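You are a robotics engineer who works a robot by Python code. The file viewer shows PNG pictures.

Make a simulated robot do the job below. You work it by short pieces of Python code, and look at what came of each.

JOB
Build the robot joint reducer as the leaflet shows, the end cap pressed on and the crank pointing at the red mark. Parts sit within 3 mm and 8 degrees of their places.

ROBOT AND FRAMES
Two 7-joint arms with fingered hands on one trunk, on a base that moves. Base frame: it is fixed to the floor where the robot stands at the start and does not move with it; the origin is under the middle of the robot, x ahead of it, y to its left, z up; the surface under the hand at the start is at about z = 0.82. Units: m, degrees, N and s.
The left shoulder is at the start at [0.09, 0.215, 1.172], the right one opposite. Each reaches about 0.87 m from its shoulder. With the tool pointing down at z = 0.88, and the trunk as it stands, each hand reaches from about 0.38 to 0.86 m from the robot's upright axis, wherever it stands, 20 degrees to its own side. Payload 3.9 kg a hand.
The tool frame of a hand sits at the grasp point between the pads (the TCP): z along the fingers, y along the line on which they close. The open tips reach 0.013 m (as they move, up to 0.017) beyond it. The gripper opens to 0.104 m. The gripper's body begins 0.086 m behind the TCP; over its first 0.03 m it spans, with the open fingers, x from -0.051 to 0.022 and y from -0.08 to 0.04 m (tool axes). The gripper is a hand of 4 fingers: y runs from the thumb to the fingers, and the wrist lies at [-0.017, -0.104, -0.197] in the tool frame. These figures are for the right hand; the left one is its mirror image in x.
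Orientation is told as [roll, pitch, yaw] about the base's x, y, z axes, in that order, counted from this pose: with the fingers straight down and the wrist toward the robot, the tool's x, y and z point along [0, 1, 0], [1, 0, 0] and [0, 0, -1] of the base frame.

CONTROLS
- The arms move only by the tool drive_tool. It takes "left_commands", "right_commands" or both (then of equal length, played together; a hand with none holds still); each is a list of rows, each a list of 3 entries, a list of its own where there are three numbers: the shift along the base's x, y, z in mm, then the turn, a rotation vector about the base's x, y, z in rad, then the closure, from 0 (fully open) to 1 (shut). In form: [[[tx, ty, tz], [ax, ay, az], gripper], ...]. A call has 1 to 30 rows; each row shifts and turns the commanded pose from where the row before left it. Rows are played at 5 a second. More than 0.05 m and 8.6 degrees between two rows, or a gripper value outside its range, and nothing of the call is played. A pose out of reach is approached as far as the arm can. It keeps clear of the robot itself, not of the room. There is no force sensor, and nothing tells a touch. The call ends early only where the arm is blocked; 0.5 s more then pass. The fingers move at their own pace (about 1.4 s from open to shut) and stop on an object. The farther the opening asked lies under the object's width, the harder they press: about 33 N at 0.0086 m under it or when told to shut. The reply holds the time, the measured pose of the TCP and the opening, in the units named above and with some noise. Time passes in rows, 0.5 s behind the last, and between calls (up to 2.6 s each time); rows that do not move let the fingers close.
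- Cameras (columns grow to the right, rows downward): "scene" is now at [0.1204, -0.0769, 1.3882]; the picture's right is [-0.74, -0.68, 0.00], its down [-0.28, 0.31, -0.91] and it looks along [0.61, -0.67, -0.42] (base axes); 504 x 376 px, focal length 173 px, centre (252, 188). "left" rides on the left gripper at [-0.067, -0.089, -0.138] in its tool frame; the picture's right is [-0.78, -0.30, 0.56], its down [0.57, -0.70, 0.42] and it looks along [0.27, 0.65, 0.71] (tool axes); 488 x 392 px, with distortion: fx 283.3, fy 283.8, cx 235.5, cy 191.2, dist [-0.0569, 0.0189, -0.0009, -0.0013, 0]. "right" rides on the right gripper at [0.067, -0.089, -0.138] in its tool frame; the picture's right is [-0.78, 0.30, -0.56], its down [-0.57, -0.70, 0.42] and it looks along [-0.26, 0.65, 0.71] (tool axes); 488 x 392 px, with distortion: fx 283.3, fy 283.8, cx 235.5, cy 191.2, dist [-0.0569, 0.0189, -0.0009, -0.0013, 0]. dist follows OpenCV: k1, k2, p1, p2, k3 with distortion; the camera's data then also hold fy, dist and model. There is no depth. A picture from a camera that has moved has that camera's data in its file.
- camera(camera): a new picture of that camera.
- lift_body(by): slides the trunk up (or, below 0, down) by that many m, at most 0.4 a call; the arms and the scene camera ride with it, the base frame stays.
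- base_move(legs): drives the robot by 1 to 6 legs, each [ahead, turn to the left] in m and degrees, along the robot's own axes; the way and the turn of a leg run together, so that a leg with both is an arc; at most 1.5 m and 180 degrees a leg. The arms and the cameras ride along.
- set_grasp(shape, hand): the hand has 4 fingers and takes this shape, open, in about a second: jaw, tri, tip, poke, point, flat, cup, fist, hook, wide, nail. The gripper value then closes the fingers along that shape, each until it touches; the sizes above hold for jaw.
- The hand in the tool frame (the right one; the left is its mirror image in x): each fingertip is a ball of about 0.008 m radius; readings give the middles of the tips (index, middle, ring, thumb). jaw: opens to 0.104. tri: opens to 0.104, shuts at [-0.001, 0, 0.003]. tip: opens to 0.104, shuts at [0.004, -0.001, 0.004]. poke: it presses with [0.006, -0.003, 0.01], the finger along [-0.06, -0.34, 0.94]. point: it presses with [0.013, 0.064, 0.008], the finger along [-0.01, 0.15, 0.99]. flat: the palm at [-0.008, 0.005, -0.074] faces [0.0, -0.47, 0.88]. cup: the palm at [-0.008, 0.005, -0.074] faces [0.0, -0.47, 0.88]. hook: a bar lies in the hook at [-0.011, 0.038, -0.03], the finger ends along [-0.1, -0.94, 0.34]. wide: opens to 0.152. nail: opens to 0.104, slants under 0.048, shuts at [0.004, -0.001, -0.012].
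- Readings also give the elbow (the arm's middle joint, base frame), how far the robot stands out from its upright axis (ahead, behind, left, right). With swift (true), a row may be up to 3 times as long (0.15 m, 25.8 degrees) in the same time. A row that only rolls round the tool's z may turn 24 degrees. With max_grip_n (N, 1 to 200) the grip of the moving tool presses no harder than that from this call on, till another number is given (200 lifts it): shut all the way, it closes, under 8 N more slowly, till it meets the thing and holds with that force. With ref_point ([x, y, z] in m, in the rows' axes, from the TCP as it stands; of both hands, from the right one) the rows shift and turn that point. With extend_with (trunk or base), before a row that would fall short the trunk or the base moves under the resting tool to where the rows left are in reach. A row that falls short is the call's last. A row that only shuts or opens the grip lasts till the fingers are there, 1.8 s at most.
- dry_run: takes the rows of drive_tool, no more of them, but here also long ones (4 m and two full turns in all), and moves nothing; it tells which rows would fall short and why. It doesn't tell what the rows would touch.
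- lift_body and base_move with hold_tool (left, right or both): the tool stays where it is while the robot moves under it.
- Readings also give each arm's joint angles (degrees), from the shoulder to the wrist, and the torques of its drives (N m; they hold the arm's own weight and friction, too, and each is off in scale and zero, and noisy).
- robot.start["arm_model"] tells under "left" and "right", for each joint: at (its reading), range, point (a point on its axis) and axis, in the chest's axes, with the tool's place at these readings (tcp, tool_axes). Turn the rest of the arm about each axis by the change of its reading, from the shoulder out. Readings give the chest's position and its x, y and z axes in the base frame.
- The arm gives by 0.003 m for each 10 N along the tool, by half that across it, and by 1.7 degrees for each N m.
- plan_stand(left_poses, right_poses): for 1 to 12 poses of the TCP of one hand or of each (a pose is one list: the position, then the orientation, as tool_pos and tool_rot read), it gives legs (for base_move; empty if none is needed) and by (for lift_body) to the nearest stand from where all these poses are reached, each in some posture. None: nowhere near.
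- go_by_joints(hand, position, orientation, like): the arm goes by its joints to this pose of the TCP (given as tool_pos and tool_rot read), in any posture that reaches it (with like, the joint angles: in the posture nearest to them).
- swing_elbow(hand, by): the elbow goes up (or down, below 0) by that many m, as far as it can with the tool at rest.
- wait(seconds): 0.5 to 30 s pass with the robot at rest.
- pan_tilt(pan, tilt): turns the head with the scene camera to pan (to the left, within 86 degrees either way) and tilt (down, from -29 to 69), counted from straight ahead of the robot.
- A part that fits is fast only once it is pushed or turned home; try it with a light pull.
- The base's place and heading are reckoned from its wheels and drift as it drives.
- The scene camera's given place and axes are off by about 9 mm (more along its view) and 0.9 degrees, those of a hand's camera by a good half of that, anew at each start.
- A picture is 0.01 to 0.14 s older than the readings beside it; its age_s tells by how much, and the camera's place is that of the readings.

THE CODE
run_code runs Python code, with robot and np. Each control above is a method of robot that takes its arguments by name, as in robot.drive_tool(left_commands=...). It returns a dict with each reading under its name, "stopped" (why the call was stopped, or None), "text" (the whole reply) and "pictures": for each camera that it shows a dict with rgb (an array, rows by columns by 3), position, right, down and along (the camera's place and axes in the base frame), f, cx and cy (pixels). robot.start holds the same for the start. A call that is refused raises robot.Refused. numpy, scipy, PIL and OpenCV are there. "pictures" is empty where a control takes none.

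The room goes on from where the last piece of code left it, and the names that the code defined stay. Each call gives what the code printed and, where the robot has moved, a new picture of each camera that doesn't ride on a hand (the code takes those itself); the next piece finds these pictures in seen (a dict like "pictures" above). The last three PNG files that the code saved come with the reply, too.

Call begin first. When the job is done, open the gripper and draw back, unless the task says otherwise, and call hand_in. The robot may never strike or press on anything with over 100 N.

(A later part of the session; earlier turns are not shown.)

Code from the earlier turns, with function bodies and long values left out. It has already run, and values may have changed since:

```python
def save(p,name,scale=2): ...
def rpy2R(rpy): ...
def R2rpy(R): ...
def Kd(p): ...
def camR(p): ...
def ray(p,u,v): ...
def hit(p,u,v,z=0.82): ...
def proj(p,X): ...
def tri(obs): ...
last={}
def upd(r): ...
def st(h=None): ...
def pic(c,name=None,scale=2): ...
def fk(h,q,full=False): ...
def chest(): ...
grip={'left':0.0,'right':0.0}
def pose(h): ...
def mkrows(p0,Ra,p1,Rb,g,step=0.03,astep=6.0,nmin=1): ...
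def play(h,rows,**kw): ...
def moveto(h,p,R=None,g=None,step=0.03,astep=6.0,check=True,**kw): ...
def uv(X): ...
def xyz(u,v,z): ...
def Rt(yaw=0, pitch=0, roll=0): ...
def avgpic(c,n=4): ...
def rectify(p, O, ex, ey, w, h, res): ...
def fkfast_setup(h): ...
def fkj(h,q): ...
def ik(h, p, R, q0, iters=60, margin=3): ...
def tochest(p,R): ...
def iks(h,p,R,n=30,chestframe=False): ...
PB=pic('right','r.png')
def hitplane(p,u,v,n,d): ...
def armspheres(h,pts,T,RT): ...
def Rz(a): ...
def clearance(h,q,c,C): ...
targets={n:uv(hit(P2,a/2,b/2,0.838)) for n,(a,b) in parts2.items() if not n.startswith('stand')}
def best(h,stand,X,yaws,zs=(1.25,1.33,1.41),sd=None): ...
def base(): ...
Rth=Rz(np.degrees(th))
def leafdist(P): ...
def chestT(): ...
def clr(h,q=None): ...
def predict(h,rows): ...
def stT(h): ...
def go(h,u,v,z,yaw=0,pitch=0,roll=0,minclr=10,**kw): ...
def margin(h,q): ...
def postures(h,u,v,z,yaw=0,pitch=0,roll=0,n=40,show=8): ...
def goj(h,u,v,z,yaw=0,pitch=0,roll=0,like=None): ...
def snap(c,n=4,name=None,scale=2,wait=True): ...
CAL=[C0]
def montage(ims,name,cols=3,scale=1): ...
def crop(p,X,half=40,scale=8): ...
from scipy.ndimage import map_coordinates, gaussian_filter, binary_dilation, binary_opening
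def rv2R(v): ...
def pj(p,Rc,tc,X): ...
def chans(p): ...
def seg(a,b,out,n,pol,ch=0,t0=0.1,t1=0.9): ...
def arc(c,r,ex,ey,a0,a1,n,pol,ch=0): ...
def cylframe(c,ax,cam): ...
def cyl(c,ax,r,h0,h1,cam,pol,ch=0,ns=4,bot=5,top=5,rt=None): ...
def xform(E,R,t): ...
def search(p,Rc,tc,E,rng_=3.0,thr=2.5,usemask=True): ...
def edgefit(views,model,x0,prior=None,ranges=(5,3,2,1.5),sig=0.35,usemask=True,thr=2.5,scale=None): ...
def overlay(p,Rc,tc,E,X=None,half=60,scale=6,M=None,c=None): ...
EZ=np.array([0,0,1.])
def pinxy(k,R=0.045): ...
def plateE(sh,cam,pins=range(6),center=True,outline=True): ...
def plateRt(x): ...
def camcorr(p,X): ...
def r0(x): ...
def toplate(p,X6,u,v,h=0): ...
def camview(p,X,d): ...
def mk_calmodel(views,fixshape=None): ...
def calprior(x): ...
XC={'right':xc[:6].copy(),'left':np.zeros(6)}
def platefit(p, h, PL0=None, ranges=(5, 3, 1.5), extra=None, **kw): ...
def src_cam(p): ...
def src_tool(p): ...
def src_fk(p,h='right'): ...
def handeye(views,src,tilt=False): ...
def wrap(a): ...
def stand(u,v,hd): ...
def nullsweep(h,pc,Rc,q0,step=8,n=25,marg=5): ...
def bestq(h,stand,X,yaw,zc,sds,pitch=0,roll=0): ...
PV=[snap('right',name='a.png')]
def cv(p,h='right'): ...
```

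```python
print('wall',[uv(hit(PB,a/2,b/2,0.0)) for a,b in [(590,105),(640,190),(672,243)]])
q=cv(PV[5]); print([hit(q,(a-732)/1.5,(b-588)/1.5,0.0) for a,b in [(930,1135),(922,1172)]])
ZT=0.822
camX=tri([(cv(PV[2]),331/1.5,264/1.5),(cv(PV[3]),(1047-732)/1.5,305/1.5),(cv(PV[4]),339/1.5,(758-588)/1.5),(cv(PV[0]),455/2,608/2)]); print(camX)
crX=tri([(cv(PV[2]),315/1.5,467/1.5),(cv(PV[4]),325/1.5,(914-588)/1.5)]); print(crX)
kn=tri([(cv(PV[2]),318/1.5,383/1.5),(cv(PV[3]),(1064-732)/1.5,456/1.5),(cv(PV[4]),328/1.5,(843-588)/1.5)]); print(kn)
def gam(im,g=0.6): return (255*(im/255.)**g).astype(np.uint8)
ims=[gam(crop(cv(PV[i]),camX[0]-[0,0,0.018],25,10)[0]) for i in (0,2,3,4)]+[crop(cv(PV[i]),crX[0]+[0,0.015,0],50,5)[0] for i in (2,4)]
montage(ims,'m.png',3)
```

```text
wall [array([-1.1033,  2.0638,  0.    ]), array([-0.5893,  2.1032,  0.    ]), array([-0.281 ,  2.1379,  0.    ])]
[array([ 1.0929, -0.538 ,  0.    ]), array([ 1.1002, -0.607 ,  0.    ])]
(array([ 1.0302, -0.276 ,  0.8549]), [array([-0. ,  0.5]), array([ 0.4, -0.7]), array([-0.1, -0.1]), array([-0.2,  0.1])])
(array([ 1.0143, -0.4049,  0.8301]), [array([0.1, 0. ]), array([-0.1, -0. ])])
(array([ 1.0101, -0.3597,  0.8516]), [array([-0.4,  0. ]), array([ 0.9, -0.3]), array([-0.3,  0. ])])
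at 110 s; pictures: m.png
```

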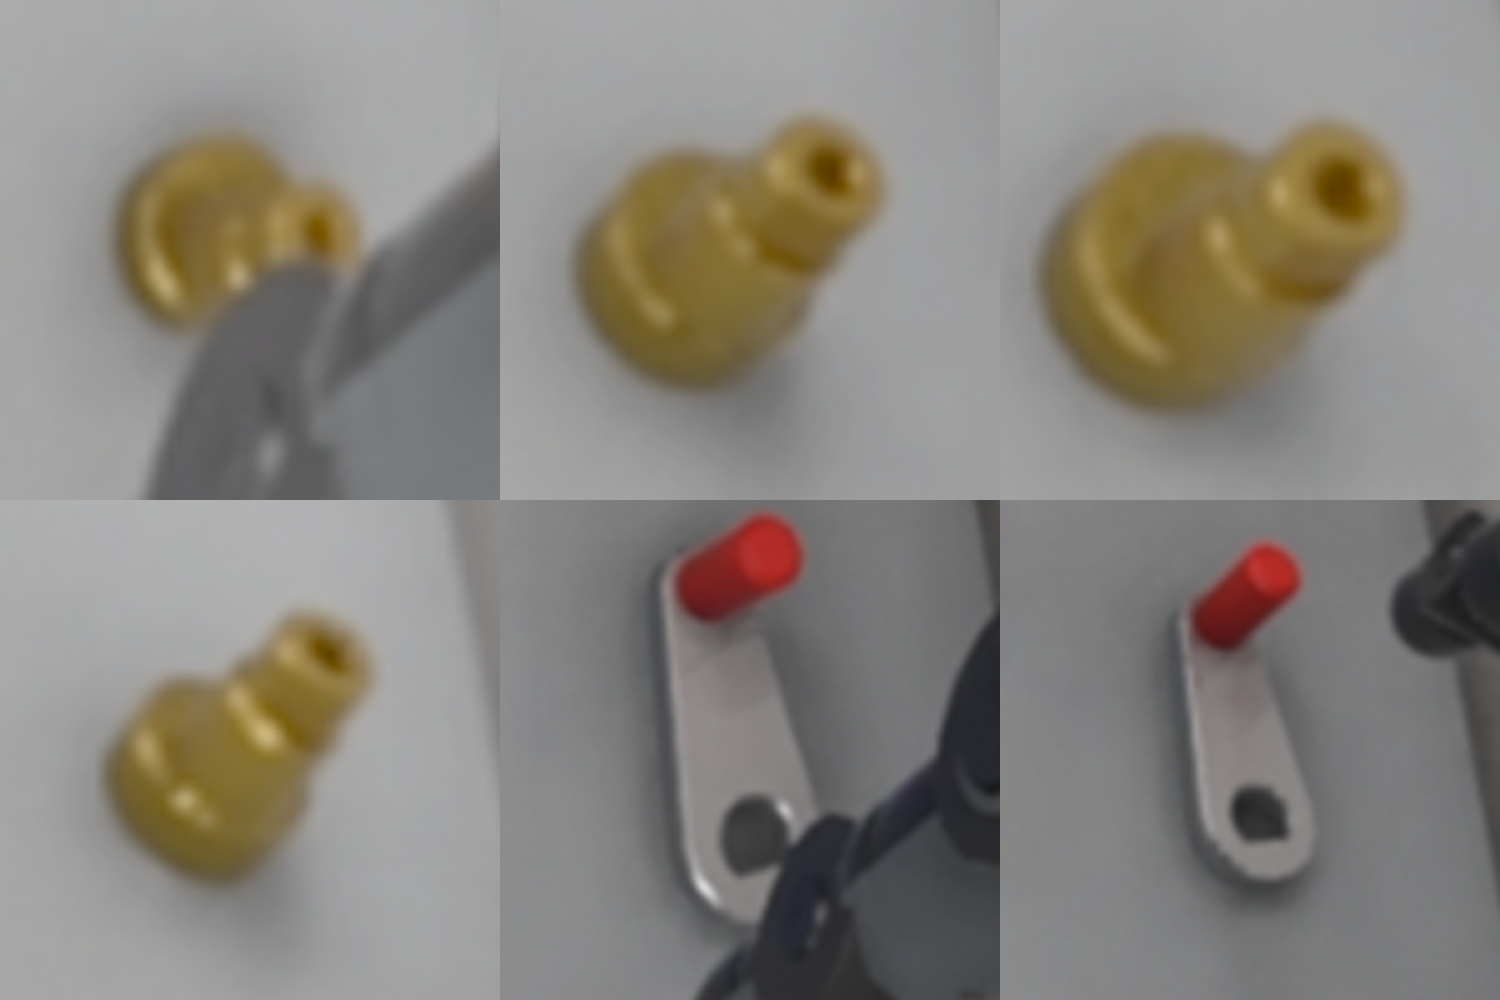

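```python
def cyl(c,ax,r,h0,h1,cam,pol,ch=0,ns=4,bot=5,top=5,rt=None,span=70):
    ex,ey=cylframe(c,ax,cam); E=[]
    D=np.linalg.norm((cam-c)-ax*((cam-c)@ax)); s=min(r/D,0.9); co=np.sqrt(1-s*s)
    if ns:
        for sg in (1,-1):
            o=s*ex+sg*co*ey; E.append(seg(c+r*o+ax*h0,c+r*o+ax*h1,o,ns,pol,ch))
    if bot: E.append(arc(c+ax*h0,r,ex,ey,-span,span,bot,pol,ch))
    if top: E.append(arc(c+ax*h1,r if rt is None else rt,ex,ey,180-span,180+span,top,pol,ch))
    return np.vstack(E)
def incyl(P,cam,c,ax,r,h0,h1):
    # does the ray cam->P (extended) pass through the cylinder
    d=P-cam; o=cam-c; dz=d@ax; oz=o@ax; t0=(h0-oz)/dz; t1=(h1-oz)/dz; lo=np.minimum(t0,t1); hi=np.maximum(t0,t1)
    dp=d-dz[:,None]*ax; op=o-oz*ax; t=np.clip(-(dp@op)/(dp*dp).sum(1),lo,hi)
    return np.linalg.norm(op+t[:,None]*dp,axis=1)<r
def union(cyls,cam,pol,ch,n=(4,9,9)):
    E=[]
    for i,(c,ax,r,h0,h1) in enumerate(cyls):
        e=cyl(c,ax,r,h0,h1,cam,pol,ch,*n,span=80)
        for j,(c2,ax2,r2,g0,g1) in enumerate(cyls):
            if j!=i: e[incyl(e[:,:3],cam,c2,ax2,r2+0.0005,g0-0.0003,g1+0.0003),10]=-1
        E.append(e)
    return np.vstack(E)
_search=search
def search(p,Rc,tc,E,rng_=3.0,thr=2.5,usemask=True):
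    E2=E.copy(); hid=E[:,10]<0; E2[hid,10]=0
    m,n,ok=_search(p,Rc,tc,E2,rng_,thr,usemask); return m,n,ok&~hid
_overlay=overlay
def overlay(p,Rc,tc,E,**kw): return _overlay(p,Rc,tc,None if E is None else E[E[:,10]>=0],**kw)
def camT(p,h='right'):
    Rc,tc=camcorr(p,XC[h]); return Rth.T@Rc,Rth.T@tc
def camcyls(o,R,s):
    e,r1,h1,r2,h2,r3,h3=s; ax=R[:,2]
    return [(o+R[:,0]*e,ax,r1,0,h1),(o,ax,r2,h1,h2),(o,ax,r3,h2,h3)]
views=[PV[i] for i in (0,2,3,4)]; cams=[camT(p) for p in views]
def model(x,i):
    Rc,tc=cams[i]; tc=tc+x[11+3*i:14+3*i]
    return Rc,tc,union(camcyls(x[:3],Rz(x[3]),x[4:11]),tc,1,3)
x0=np.r_[1.030,-0.276,0.822,120,0.004,0.011,0.011,0.007,0.023,0.0055,0.033,np.zeros(12)]
xcam,info=edgefit(views,model,x0,lambda x:np.r_[x[11:]/0.0008,(x[2]-0.822)/0.002],ranges=(4,2.5,1.5,1.5),thr=4); print(xcam,info['n'],info['mad'],info['sd'][:11])
montage([gam(overlay(p,*model(xcam,i),half=25,scale=12)) for i,p in enumerate(views)],'m.png',2)
# rollers
rol={n:targets[n].copy() for n in ['r1','r2','r3','r4','r5','r6']}
q=cv(PV[5])
for n,(a,b) in dict(r1=(1078,674),r2=(954,656),r3=(959,842),r4=(1035,961),r5=(1018,1047),r6=(912,1029),cap=(818,833)).items(): print(n,hit(q,(a-732)/1.5,(b-588)/1.5,0.843 if n!='cap' else 0.835))
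print(tri([(cv(PV[4]),152/1.5,(976-588)/1.5),(q,(1035-732)/1.5,(961-588)/1.5)]),tri([(cv(PV[1]),261/2,150/2),(q,(1078-732)/1.5,(674-588)/1.5)]))
```

```text
code35:4: RuntimeWarning: invalid value encountered in sqrt
  D=np.linalg.norm((cam-c)-ax*((cam-c)@ax)); s=min(r/D,0.9); co=np.sqrt(1-s*s)
Traceback (most recent call last):
  File "code35", line 40, in <module>
    xcam,info=edgefit(views,model,x0,lambda x:np.r_[x[11:]/0.0008,(x[2]-0.822)/0.002],ranges=(4,2.5,1.5,1.5),thr=4); print(xcam,info['n'],info['mad'],info['sd'][:11])
                                                                                                                                                      ~~~~~~~~~~^^^^^
TypeError: 'NoneType' object is not subscriptable
at 110 s; pictures: none, as the robot has not moved
```

```python
sg=np.r_[0.005,0.005,0.002,40,0.002,0.002,0.002,0.002,0.002,0.002,0.003,np.full(12,0.0008)]
xcam,info=edgefit(views,model,x0,lambda x:(x-x0)/sg,ranges=(4,2.5,1.5,1.5),thr=4,scale=sg); print(xcam,info['n'],info['mad'],info['sd'][:11])
montage([gam(overlay(p,*model(xcam,i),half=25,scale=12)) for i,p in enumerate(views)],'m.png',2)
q=cv(PV[5])
for n,(a,b) in dict(r1=(1078,674),r2=(954,656),r3=(959,842),r4=(1035,961),r5=(1018,1047),r6=(912,1029),cap=(818,833)).items(): print(n,hit(q,(a-732)/1.5,(b-588)/1.5,0.843 if n!='cap' else 0.835))
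print(tri([(cv(PV[4]),152/1.5,(976-588)/1.5),(q,(1035-732)/1.5,(961-588)/1.5)]),tri([(cv(PV[1]),261/2,150/2),(q,(1078-732)/1.5,(674-588)/1.5)]))
```

```text
[  1.0286  -0.2773   0.8224 105.3732   0.0038   0.0104   0.011    0.0069   0.0235   0.0059   0.0331  -0.0005  -0.0001  -0.0003   0.0002  -0.0003
  -0.0001   0.0007   0.0005   0.0005  -0.0003  -0.0001  -0.0001] 35 0.10372133873947062 [ 0.0009  0.0008  0.0014 22.692   0.0006  0.0013  0.002   0.0004  0.0016  0.0002  0.0011]
r1 [ 0.8677 -0.1002  0.843 ]
r2 [ 0.75   -0.2049  0.843 ]
r3 [ 0.8218 -0.3922  0.843 ]
r4 [ 0.9    -0.4547  0.843 ]
r5 [ 0.9023 -0.5124  0.843 ]
r6 [ 0.8382 -0.5207  0.843 ]
cap [ 0.7428 -0.4277  0.835 ]
(array([ 0.9017, -0.4526,  0.8387]), [array([0., 0.]), array([-0., -0.])]) (array([ 0.8695, -0.0933,  0.8389]), [array([-0.6, -0.7]), array([0.3, 0.5])])
at 110 s; pictures: m.png
```

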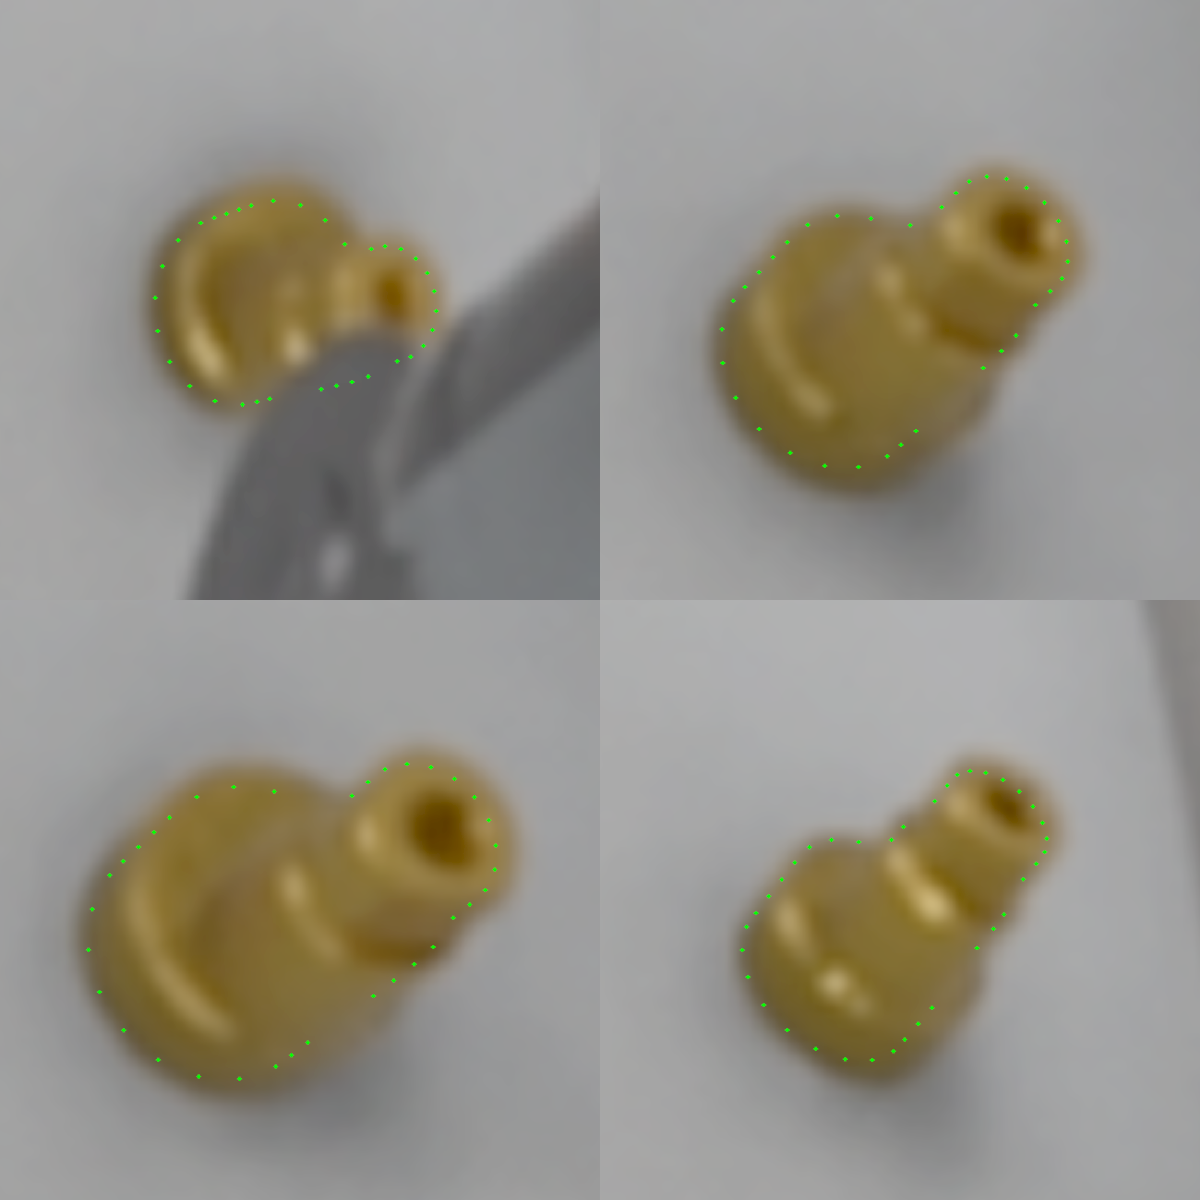

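```python
from scipy.ndimage import label
def chans(p):
    if 'ch2' not in p:
        f=p['rgb'].astype(float); f=f*(150/np.percentile(f.mean(2),80)); g=f.mean(2); s=f.sum(2)+30
        ch=[g,(f[...,0]-f[...,1])/s*400,(f[...,2]-f[...,0])/s*400,(f[...,0]-f[...,2])/s*400,f[...,0],f[...,2],f[...,0]-f[...,2]]
        p['ch2']=[gaussian_filter(c,0.5) for c in ch]
        gs=gaussian_filter(f,(1,1,0)); m=binary_opening((gs.mean(2)<92)&(gs.max(2)-gs.min(2)<24),iterations=3)
        L,n=label(m); sz=np.bincount(L.ravel()); sz[0]=0
        p['mask']=binary_dilation(np.isin(L,np.where(sz>1500)[0]),iterations=3)
    return p['ch2']
def model(x,i):
    Rc,tc=cams[i]; tc=tc+x[11+3*i:14+3*i]
    return Rc,tc,union(camcyls(x[:3],Rz(x[3]),x[4:11]),tc,-1,5)
x0=np.r_[1.029,-0.277,0.822,105,0.004,0.012,0.011,0.007,0.023,0.006,0.033,np.zeros(12)]
xcam,info=edgefit(views,model,x0,lambda x:(x-x0)/sg,ranges=(3,2.5,1.5,1.5),thr=4,scale=sg); print(xcam,info['n'],info['mad'],info['sd'][:11])
montage([gam(overlay(p,*model(xcam,i),half=25,scale=10)) for i,p in enumerate(views)],'m.png',2)
ims=[]
for i,X in [(4,(0.9017,-0.4526,0.832)),(4,(0.903,-0.510,0.832)),(5,(0.838,-0.519,0.832)),(5,(0.822,-0.39,0.832)),(1,(0.869,-0.095,0.832)),(5,(0.7428,-0.4277,0.83))]:
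    ims.append(crop(cv(PV[i]),np.array(X),20,10)[0])
montage(ims,'m2.png',3)
```

```text
[ 1.0281 -0.2779  0.8218 76.9117  0.0044  0.0126  0.0105  0.0077  0.0247  0.0068  0.0355 -0.0002 -0.0007 -0.0001  0.0002  0.0001  0.      0.0005
  0.0005  0.0002 -0.0005  0.0001 -0.    ] 133 0.07673458918769659 [0.0008 0.0007 0.0012 2.8311 0.0003 0.0001 0.0004 0.0003 0.0013 0.0001 0.0004]
at 110 s; pictures: m.png, m2.png
```

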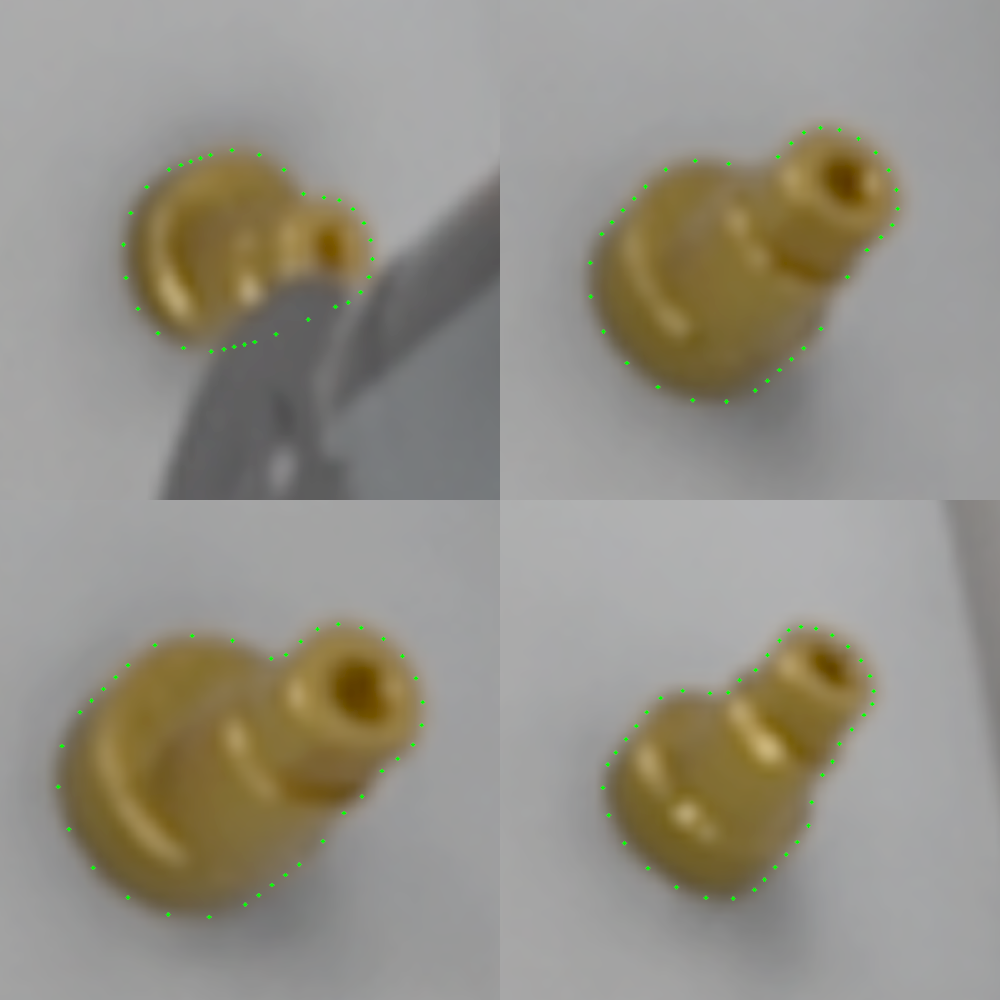

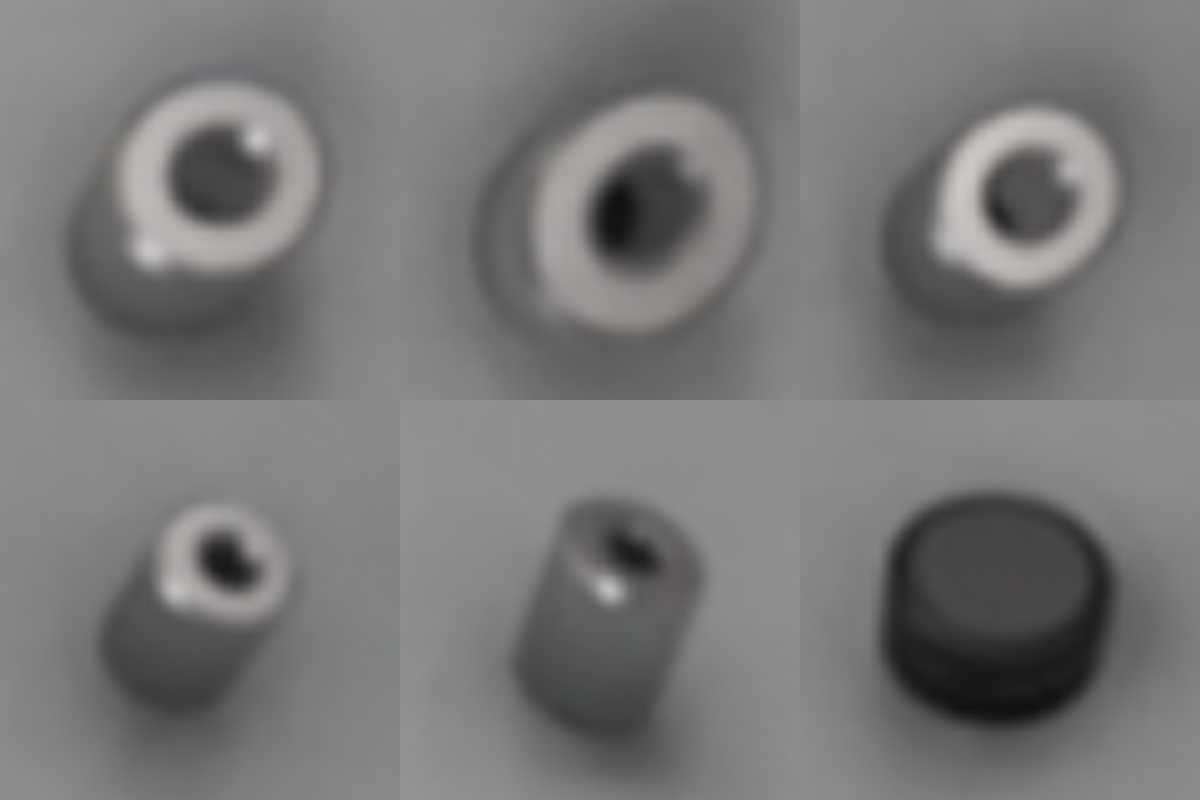

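```python
go('right',0.92,-0.36,1.0,75,minclr=25)
TIPS={}
for shape in ['tri','tip']:
    upd(robot.set_grasp(shape=shape,hand='right')); TIPS[shape]=[]; ims=[]
    for g in [0,0.4,0.6,0.7,0.8,0.87,0.93]:
        play('right',[[[0,0,0],[0,0,0],g]]); upd(robot.wait(seconds=0.5))
        TIPS[shape].append((g,last['right_gripper_width'],np.array(last['right_fingertips'])))
        print(shape,g,last['right_gripper_width'],(np.array(last['right_fingertips'])*1000).round(1).tolist())
        if g in (0.6,0.87): ims.append(pic('right')['rgb'])
    montage(ims,shape+'.png',2,1.5)
    play('right',[[[0,0,0],[0,0,0],0.0]])
grip['right']=0.0
```

```text
right uvz [ 0.9215 -0.3604  1.0011] rpyT [-0.1  0.1 75.2] w 0.1038 q [-19.9, 95.1, -14.9, 98.1, 136.1, -35.1, -75.2] clr [130. 303. 330.] chestz 1.4107
tri 0 0.1039 [[12.1, 59.1, 3.5], [-11.3, 59.6, 5.1], [-29.6, -6.9, -54.0], [0.2, -61.0, 0.8]]
tri 0.4 0.0618 [[9.7, 39.3, 3.2], [-11.6, 39.6, 4.2], [-29.6, -6.9, -54.0], [-0.1, -40.3, 3.0]]
tri 0.6 0.0412 [[8.4, 28.9, 3.8], [-10.3, 28.1, 3.6], [-31.0, -7.3, -52.8], [-0.2, -28.7, 2.8]]
tri 0.7 0.029 [[8.7, 24.1, 3.8], [-11.4, 23.6, 3.8], [-30.2, -6.5, -54.3], [0.0, -24.4, 3.0]]
tri 0.8 0.022 [[9.1, 17.8, 4.1], [-11.0, 17.8, 2.9], [-30.2, -6.5, -54.3], [-1.1, -19.3, 2.8]]
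tri 0.87 0.0133 [[8.4, 13.1, 3.6], [-10.7, 14.5, 3.5], [-30.2, -6.5, -54.3], [-0.4, -15.4, 3.1]]
tri 0.93 0.0064 [[7.6, 12.4, 4.0], [-10.9, 11.6, 4.2], [-30.0, -7.0, -54.8], [0.1, -11.9, 3.5]]
tip 0 0.0977 [[11.3, 58.2, 2.6], [-10.7, -3.0, -44.7], [-30.0, -7.0, -54.8], [0.1, -60.1, 1.1]]
tip 0.4 0.0606 [[10.1, 38.4, 3.6], [-11.2, -2.5, -46.4], [-30.0, -7.0, -54.8], [1.3, -40.6, 3.7]]
tip 0.6 0.0419 [[8.8, 26.9, 3.8], [-11.8, -3.4, -46.1], [-29.6, -6.9, -53.4], [0.0, -29.5, 2.8]]
tip 0.7 0.0308 [[8.9, 21.9, 4.3], [-11.8, -3.4, -46.1], [-30.5, -7.1, -54.4], [0.3, -24.0, 3.6]]
tip 0.8 0.0201 [[8.5, 17.1, 4.3], [-11.0, -4.2, -45.5], [-30.5, -7.1, -54.4], [-0.3, -18.9, 3.5]]
tip 0.87 0.0118 [[7.7, 14.0, 4.7], [-11.4, -3.7, -46.4], [-30.5, -7.1, -54.4], [0.5, -14.5, 2.7]]
tip 0.93 0.0075 [[8.0, 10.8, 3.6], [-11.4, -3.7, -46.4], [-30.5, -7.1, -54.4], [0.1, -13.1, 3.4]]
at 143 s; pictures: scene, tri.png, tip.png
```

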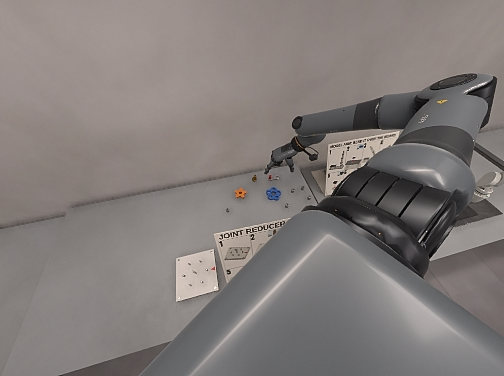

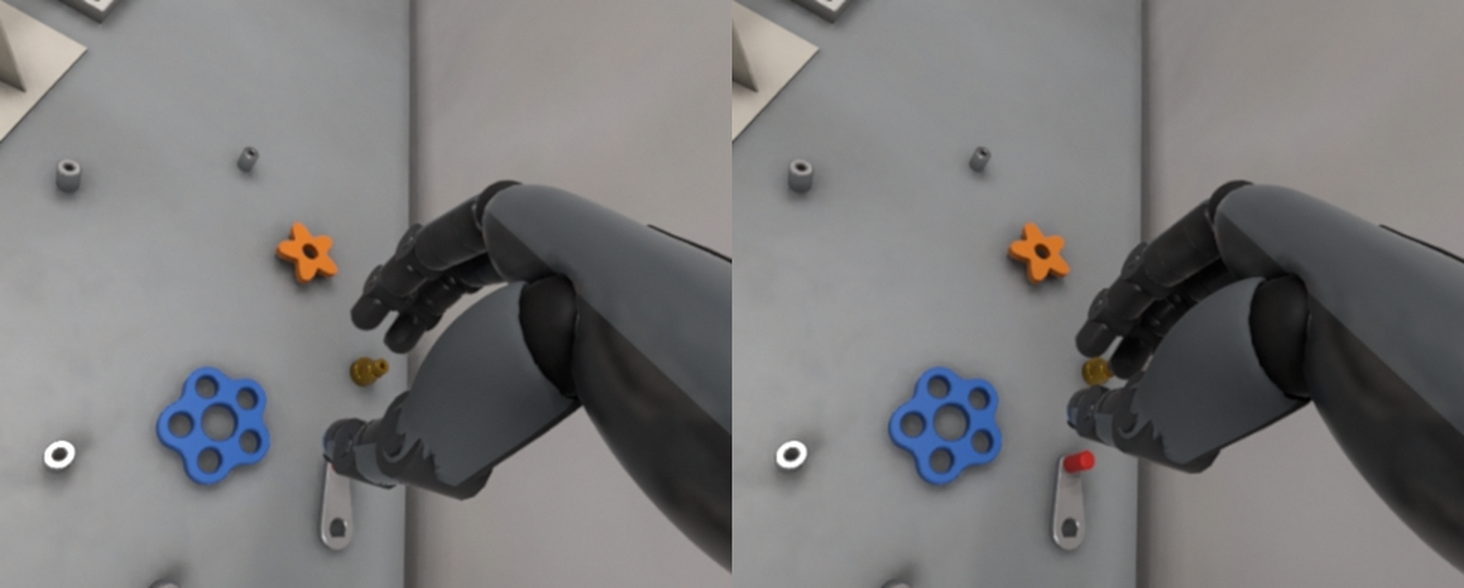

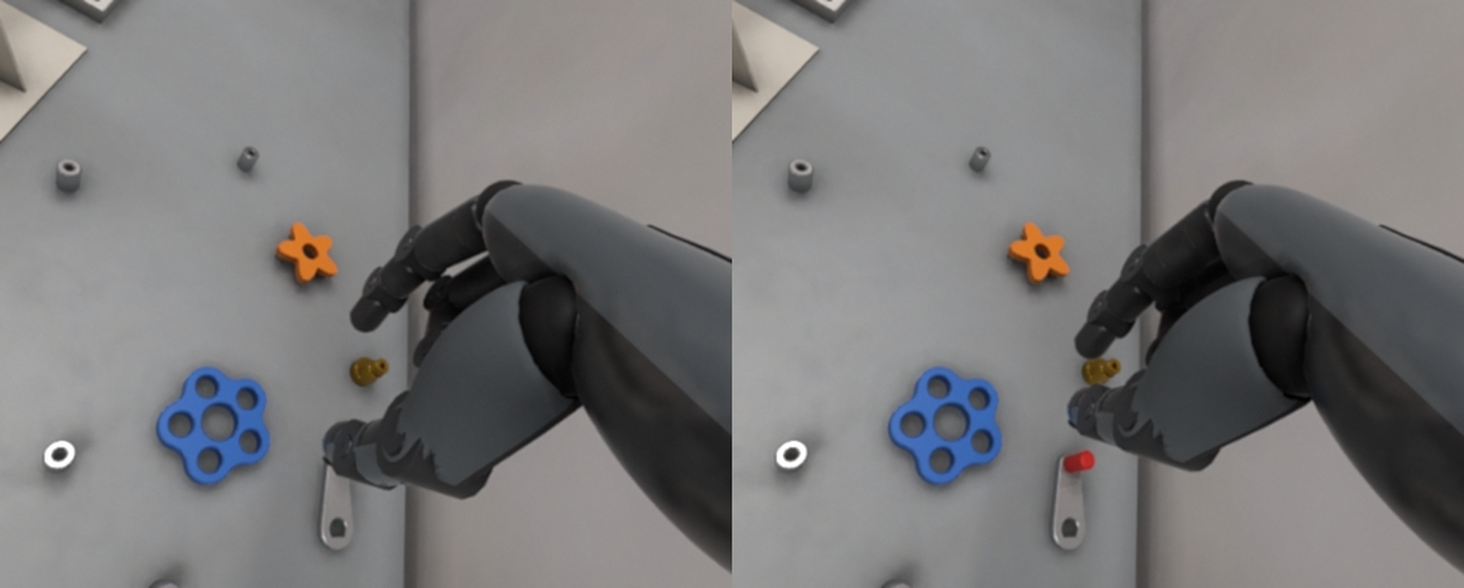

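```python
upd(robot.set_grasp(shape='tri',hand='right'))
def sweep(h,u,v,z,yaw,pitch=0,roll=0,seed=None,k=2,zc=None):
    c,C=chestT(); 
    if zc: c=np.array([c[0],c[1],zc])
    for s in ([seed] if seed is not None else [last[h+'_joint angles']]):
        L=nullsweep(h,C.T@(np.array([u,v,z])-c),C.T@rpy2R([roll,pitch,yaw]),s,step=10)
        L.sort(key=lambda q:fkj(h,np.radians(q))[2][3][2])
        for q in L[::max(1,len(L)//6)]:
            print('   ',q.round(0),'el',(C@fkj(h,np.radians(q))[2][3]+c).round(2),'clr',np.round(np.array(clearance(h,q,c,C))*1000))
for n,a in dict(cam=(1.028,-0.278,0.85,75),cam2=(1.028,-0.278,0.85,100),r2=(0.75,-0.2,0.84,110),cap=(0.743,-0.428,0.83,105),r5=(0.9,-0.51,0.84,50)).items():
    print(n); sweep('right',*a)
for a in [(0.616,0.072,0.87,0),(0.616,0.072,0.87,-40),(0.616,0.072,0.87,25)]:
    print(a); sweep('right',*a,seed=[60,25,-100,105,14,-78,119])
```

```text
cam
    [ 25.  27.  25.  41.  52. -70. -87.] el [ 0.7  -0.33  1.2 ] clr [ 24. 161. 180.]
    [ 31.  22.  45.  37.  33. -73. -94.] el [ 0.72 -0.3   1.2 ] clr [ 24. 154. 180.]
    [ 21.  40.  -8.  44.  84. -59. -80.] el [ 0.71 -0.38  1.22] clr [ 24. 196. 180.]
    [  43.   22.   79.   28.    1.  -72. -104.] el [ 0.74 -0.28  1.23] clr [ 24. 170. 180.]
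    [  48.   25.  100.   22.  -19.  -69. -108.] el [ 0.76 -0.28  1.25] clr [ 24. 185. 180.]
    [  51.   30.  127.   16.  -46.  -65. -111.] el [ 0.77 -0.3   1.26] clr [ 24. 197. 180.]
    [ 37.  55. -67.  38. 143. -44. -92.] el [ 0.76 -0.38  1.28] clr [ 24. 234. 180.]
cam2
r2
    [ -14.   -4.   16.  100.   37.  -93. -100.] el [ 0.46 -0.31  1.12] clr [-27.  54. 170.]
    [-18.   7.   7. 102.  46. -86. -92.] el [ 0.47 -0.36  1.13] clr [-27.  83. 170.]
    [-19.  37. -14. 104.  68. -64. -78.] el [ 0.53 -0.47  1.18] clr [-38. 182. 170.]
    [ -6.  62. -40. 105.  86. -40. -72.] el [ 0.63 -0.51  1.26] clr [ 28. 240. 170.]
    [ 19.  74. -72. 106. 104. -22. -75.] el [ 0.71 -0.48  1.32] clr [ 70. 254. 170.]
    [ 42.  74. -98. 104. 132. -14. -93.] el [ 0.75 -0.44  1.35] clr [ 80. 261. 170.]
cap
    [   0.   -1.   62.   84.   26. -110. -133.] el [ 0.53 -0.31  1.12] clr [-31.  78. 160.]
    [ -14.    7.   43.   87.   47. -102. -121.] el [ 0.49 -0.37  1.13] clr [-36.  98. 160.]
    [ -27.   24.   24.   89.   69.  -87. -111.] el [ 0.47 -0.46  1.17] clr [-16. 141. 160.]
    [ -33.   44.    6.   89.   90.  -69. -107.] el [ 0.5  -0.53  1.23] clr [  7. 209. 160.]
    [ -31.   64.  -13.   88.  113.  -52. -111.] el [ 0.56 -0.56  1.3 ] clr [ 34. 266. 160.]
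    [ -19.   78.  -35.   86.  136.  -43. -122.] el [ 0.62 -0.55  1.34] clr [ 55. 292. 160.]
    [  -1.   84.  -61.   84.  156.  -39. -134.] el [ 0.66 -0.53  1.35] clr [ 68. 298. 160.]
r5
    [  5.  19.  64.  63.  41. -80. -90.] el [ 0.6  -0.38  1.15] clr [-19. 145. 170.]
    [ -6.  25.  47.  65.  58. -72. -82.] el [ 0.57 -0.42  1.16] clr [-33. 163. 170.]
    [-12.  31.  35.  66.  70. -65. -78.] el [ 0.56 -0.45  1.17] clr [-14. 180. 170.]
    [  33.   25.  112.   53.   -7.  -85. -115.] el [ 0.71 -0.33  1.2 ] clr [ 44. 165. 170.]
    [-21.  50.   9.  66. 101. -47. -76.] el [ 0.57 -0.52  1.24] clr [ 44. 237. 170.]
    [-17.  67. -17.  63. 135. -36. -88.] el [ 0.61 -0.54  1.29] clr [ 44. 276. 170.]
(0.616, 0.072, 0.87, 0)
    [ -2.   4. -66.  84. -37. -86. 102.] el [ 0.5  -0.28  1.12] clr [ 73.  59. 200.]
    [  7.   9. -75.  86. -26. -91. 109.] el [ 0.55 -0.28  1.12] clr [ 48.  71. 200.]
    [-15.  -7. -54.  81. -54. -76.  92.] el [ 0.43 -0.27  1.13] clr [ 73.  31. 200.]
    [ 22.  14. -88.  89. -10. -96. 122.] el [ 0.62 -0.26  1.14] clr [  0.  79. 200.]
    [-27. -18. -44.  79. -69. -64.  85.] el [ 0.37 -0.24  1.16] clr [ 73.   3. 200.]
    [  42.   15. -105.   94.   12.  -96.  141.] el [ 0.69 -0.21  1.2 ] clr [ -5. 105. 200.]
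    [  58.   12. -118.   97.   28.  -91.  155.] el [ 0.72 -0.16  1.25] clr [ 15. 120. 200.]
    [  73.    4. -128.   98.   42.  -82.  167.] el [ 0.72 -0.1   1.31] clr [ 48. 121. 200.]
(0.616, 0.072, 0.87, -40)
    [  35.    5.  -92.   80.   25. -110.  164.] el [ 0.64 -0.19  1.17] clr [ 16.  63. 200.]
    [  39.    5.  -95.   81.   30. -109.  167.] el [ 0.65 -0.18  1.18] clr [ 11.  72. 200.]
(0.616, 0.072, 0.87, 25)
    [ -6.  11. -65.  92. -37. -69.  80.] el [ 0.51 -0.33  1.12] clr [ 54.  81. 200.]
    [  4.  17. -74.  93. -29. -75.  89.] el [ 0.56 -0.33  1.13] clr [ 41.  99. 200.]
    [ 15.  21. -83.  95. -21. -78.  99.] el [ 0.62 -0.31  1.14] clr [  3.  99. 200.]
    [-32. -15. -42.  87. -61. -47.  56.] el [ 0.35 -0.27  1.16] clr [ 54.  -2. 200.]
    [  43.   23. -108.   99.   -0.  -82.  123.] el [ 0.72 -0.24  1.21] clr [ -8. 110. 200.]
    [  65.   16. -126.  102.   16.  -78.  144.] el [ 0.74 -0.16  1.28] clr [ 15. 121. 200.]
    [  85.    1. -141.  104.   30.  -68.  165.] el [ 0.71 -0.07  1.35] clr [ 48. 116. 200.]
at 146 s; pictures: scene
```

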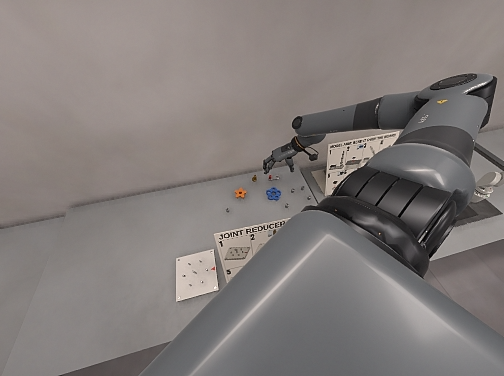

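```python
tx,Rx,pl,e=handeye(CAL,src_fk); HE={'right':(tx,Rx)}; PL=pl.copy(); print(HE,PL)
def pose(h):
    T,RT,_,_=fkj(h,np.radians(last[h+'_joint angles'])); c,C=chest(); U_,_,Vt=np.linalg.svd(C); C=U_@Vt
    U_,_,Vt=np.linalg.svd(C@RT)
    return C@T+c,U_@Vt
def poseT(h): p,R=pose(h); return Rth.T@p,Rth.T@R
def toolT(p,h='right'):
    T,RT=src_fk(p,h); U_,_,Vt=np.linalg.svd(RT); return Rth.T@T,Rth.T@U_@Vt
def camT(p,h='right'):
    T,RT=toolT(p,h); U_,_,Vt=np.linalg.svd(RT@HE[h][1]); return U_@Vt,T+RT@HE[h][0]
def cv(p,h='right'):
    Rc,tc=camT(p,h); q=dict(p); q['position']=tc; q['right'],q['down'],q['along']=Rc.T; return q
EX=np.array([1.,0,0]);EY=np.array([0,1.,0])
def rollerE(o,R,s,cam):
    r,h,rh=s; ax=R[:,2]; ex,ey=cylframe(o,ax,cam)
    return np.vstack([cyl(o,ax,r,0,h,cam,-1,0,ns=5,bot=9,top=0,span=80),arc(o+ax*h,r-0.0003,ex,ey,0,345,24,0),arc(o+ax*h,rh,ex,ey,0,330,12,-1)])
def multifit(views,Efun,x0,sg,h='right',ranges=(4,2.5,1.5,1.5),dsig=0.0006,name=None,half=22,scale=9,cols=3,g=1,**kw):
    cams=[camT(p,h) for p in views]; n=len(x0)
    def model(x,i):
        Rc,tc=cams[i]; tc=tc+(x[n+3*i:n+3+3*i] if len(views)>1 else 0); return Rc,tc,Efun(x[:n],tc)
    k=3*len(views) if len(views)>1 else 0
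    X0=np.r_[x0,np.zeros(k)]; S=np.r_[sg,np.full(k,dsig)]
    x,info=edgefit(views,model,X0,lambda x:(x-X0)/S,ranges=ranges,scale=S,**kw)
    info['ims']=[gam(overlay(p,*model(x,i),half=half,scale=scale),g) for i,p in enumerate(views)]
    if name: montage(info['ims'],name,min(cols,len(views)))
    return x[:n],info
ims=[]
for n,X,vs in [('r4',(0.9017,-0.4526),(4,5)),('r5',(0.903,-0.510),(4,5)),('r1',(0.869,-0.095),(0,1,2,5))]:
    x,info=multifit([PV[i] for i in vs],lambda x,c:rollerE(x[:3],np.eye(3),x[3:6],c),np.r_[X,0.822,0.007,0.018,0.0035],[0.004,0.004,0.0015,0.001,0.003,0.001]); print(n,x,info['n'],info['mad']); ims+=info['ims']
x,info=multifit([PV[5]],lambda x,c:cyl(x[:3],EZ,x[3],0,x[4],c,-1,0,4,9,9,rt=x[3]-0.0005,span=80),np.r_[0.7428,-0.4277,0.822,0.009,0.012],[0.004,0.004,0.0003,0.002,0.003],usemask=False); print('cap',x,info['n'],info['mad']); ims+=info['ims']
montage(ims,'m.png',3)
```

```text
{'right': (array([ 0.0712, -0.0909, -0.1358]), array([[-0.7869, -0.5616, -0.2556],
       [ 0.2912, -0.7032,  0.6486],
       [-0.544 ,  0.4359,  0.717 ]]))} [0.6156 0.0734 0.8335 0.267 ]
r4 [ 0.8999 -0.4538  0.8217  0.0076  0.0197  0.0033] 108 0.3396087971471946
r5 [ 0.903  -0.5112  0.821   0.0073  0.0187  0.0036] 85 0.1993810116831352
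r1 [ 0.8694 -0.0962  0.8214  0.008   0.0197  0.0028] 207 0.17792674376793455
cap [ 0.7432 -0.429   0.822   0.0092  0.0127] 26 0.042189933117948476
at 146 s; pictures: m.png
```

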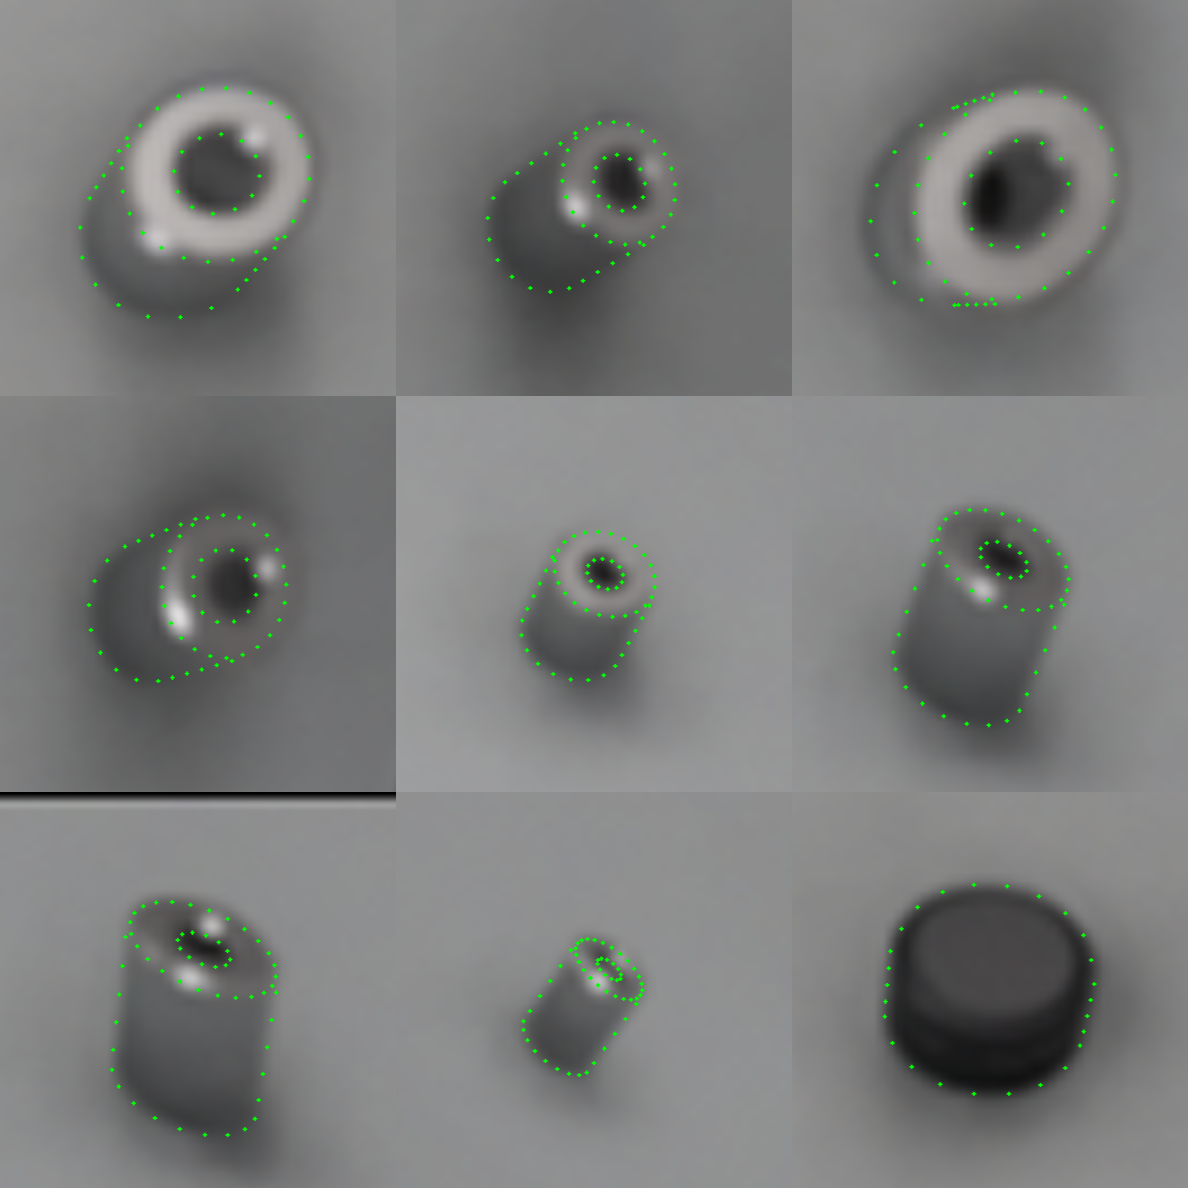

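```python
def topview(q,c,z,half=0.05,res=0.0002):
    # image up = +u, image left = +v
    return rectify(q,np.array([c[0]+half,c[1]+half,z]),-EY,-EX,2*half,2*half,res)[:int(2*half/res),:int(2*half/res)]
bl=tri([(cv(PV[2]),124/1.5,374/1.5),(cv(PV[4]),171/1.5,(820-588)/1.5),(cv(PV[1]),223/2,685/2),(cv(PV[5]),(1063-732)/1.5,(859-588)/1.5)]); print(bl)
sr=tri([(cv(PV[2]),211/1.5,143/1.5),(cv(PV[3]),(867-732)/1.5,180/1.5),(cv(PV[1]),383/2,323/2),(cv(PV[0]),350/2,452/2)]); print(sr)
montage([topview(cv(PV[2]),bl[0],bl[0][2]),topview(cv(PV[0]),sr[0],sr[0][2]),topview(cv(PV[3]),sr[0],sr[0][2]),topview(cv(PV[2]),[1.012,-0.385],0.829),topview(cv(PV[4]),[1.012,-0.385],0.829),crop(cv(PV[4]),sr[0],41,6)[0]],'m.png',3)
```

```text
(array([ 0.9087, -0.3481,  0.8258]), [array([-0. ,  0.8]), array([ 1. , -0.1]), array([-0.2, -0.3]), array([-0.4, -0.4])])
(array([ 0.9499, -0.1794,  0.8399]), [array([-0.2,  0.5]), array([ 0.4, -2.5]), array([0.2, 1. ]), array([-0.7,  0.3])])
at 146 s; pictures: m.png
```

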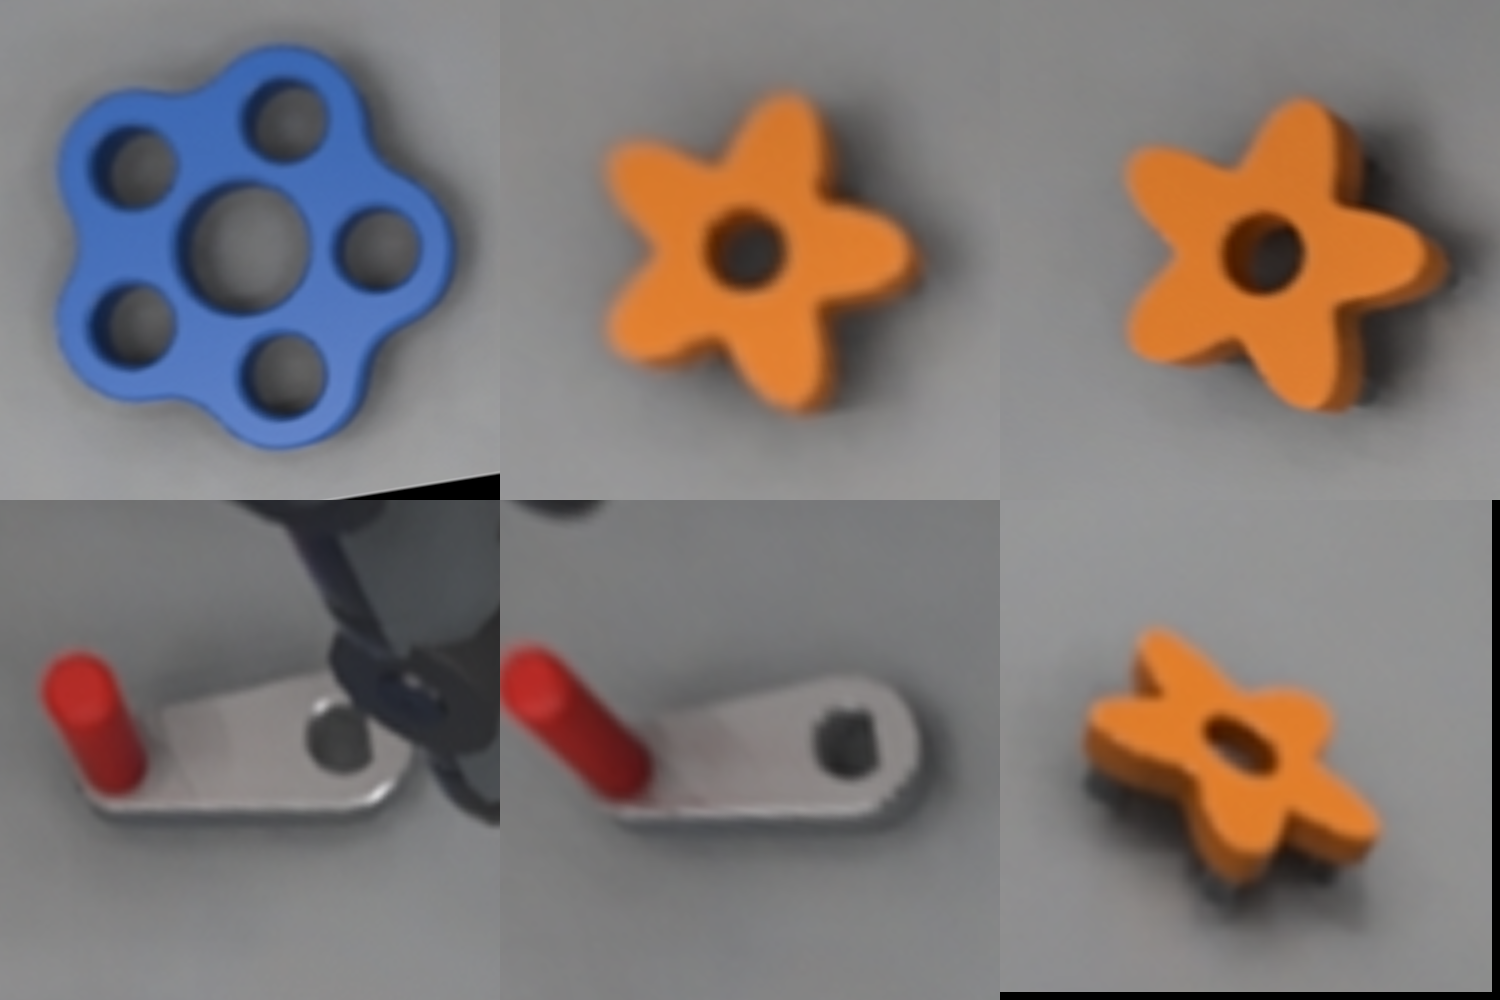

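```python
def rfun(a,co): return co[0]+sum(c*np.cos(5*(k+1)*a) for k,c in enumerate(co[1:]))
def drfun(a,co): return sum(-5*(k+1)*c*np.sin(5*(k+1)*a) for k,c in enumerate(co[1:]))
def curveE(co,n):
    a=np.linspace(0,2*np.pi,n,endpoint=False)+0.01; r=rfun(a,co); dr=drfun(a,co); e=np.c_[np.cos(a),np.sin(a),0*a]; f=np.c_[-np.sin(a),np.cos(a),0*a]
    t=dr[:,None]*e+r[:,None]*f; t/=np.linalg.norm(t,axis=1)[:,None]
    return np.c_[r[:,None]*e,t,t[:,1],-t[:,0],0*a]
def holeE(c,r,n):
    e=arc(np.array([c[0],c[1],0]),r,EX,EY,0,360*(n-1)/n,n,0)[:,:9]; e[:,6:9]*=-1; return e
def prismE(B,z0,z1,cam,inside,pol,ch,vis=True):
    # B: outline points in local frame; cam in local frame
    face=((cam-B[:,:3])*B[:,6:9]).sum(1)>0
    E=np.c_[B,np.full(len(B),pol),np.full(len(B),ch)]; E[:,2]=np.where(face,z0,z1)
    P=E[:,:3]+E[:,6:9]*0.0006; d=cam-P; hid=np.zeros(len(E),bool)
    for z in np.linspace(z0,z1,6):
        hid|=inside(P+d*((z-P[:,2])/d[:,2])[:,None])
    E[hid,10]=-1
    return E
def blueE(o,R,s,cam):
    co=s[:4]; rc,Rh,rh,t=s[4:8]; hs=[(Rh*np.cos(a),Rh*np.sin(a)) for a in np.radians(np.arange(5)*72)]
    B=np.vstack([curveE(co,80),holeE((0,0),rc,24)]+[holeE(c,rh,12) for c in hs])
    def inside(P):
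        r=np.hypot(P[:,0],P[:,1]); m=(r<rfun(np.arctan2(P[:,1],P[:,0]),co))&(r>rc)
        for c in hs: m&=np.hypot(P[:,0]-c[0],P[:,1]-c[1])>rh
        return m
    return xform(prismE(B,0,t,R.T@(cam-o),inside,-1,6),R,o)
def starE(o,R,s,cam):
    co=s[:4]; rc,z0,z1=s[4:7]
    B=np.vstack([curveE(co,100),holeE((0,0),rc,24)])
    def inside(P):
        r=np.hypot(P[:,0],P[:,1]); return (r<rfun(np.arctan2(P[:,1],P[:,0]),co))&(r>rc)
    return xform(prismE(B,z0,z1,R.T@(cam-o),inside,1,6),R,o)
x,info=multifit([PV[i] for i in (1,2,3,4,5)],lambda x,c:blueE(x[:3],Rz(x[3]),x[4:],c),np.r_[0.9087,-0.347,0.8215,-90,0.0372,0.0035,-0.0005,0,0.0133,0.026,0.0086,0.009],[0.004,0.004,0.001,5,0.002,0.002,0.001,0.001,0.001,0.002,0.001,0.003],half=70,scale=3); print('blue',x,info['n'],info['mad']); xblue=x; ims=info['ims'][1:4]
x,info=multifit([PV[i] for i in (0,1,2,3,4)],lambda x,c:starE(x[:3],Rz(x[3]),x[4:],c),np.r_[0.950,-0.180,0.8215,-93,0.025,0.007,0,0,0.0083,0.010,0.018],[0.004,0.004,0.0001,5,0.002,0.002,0.001,0.001,0.001,0.003,0.003],half=42,scale=5); print('star',x,info['n'],info['mad']); xstar=x; ims+=[info['ims'][i] for i in (0,3,4)]
montage(ims,'m.png',3)
```

```text
blue [  0.9089  -0.3479   0.8267 -90.5499   0.0376   0.0045  -0.0006  -0.       0.0131   0.0267   0.0082   0.0002] 754 0.1282985545985125
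star [  0.9496  -0.1793   0.8215 -89.7891   0.0246   0.0069   0.0002  -0.       0.0085   0.0101   0.0185] 519 0.12579137577095992
at 146 s; pictures: m.png
```

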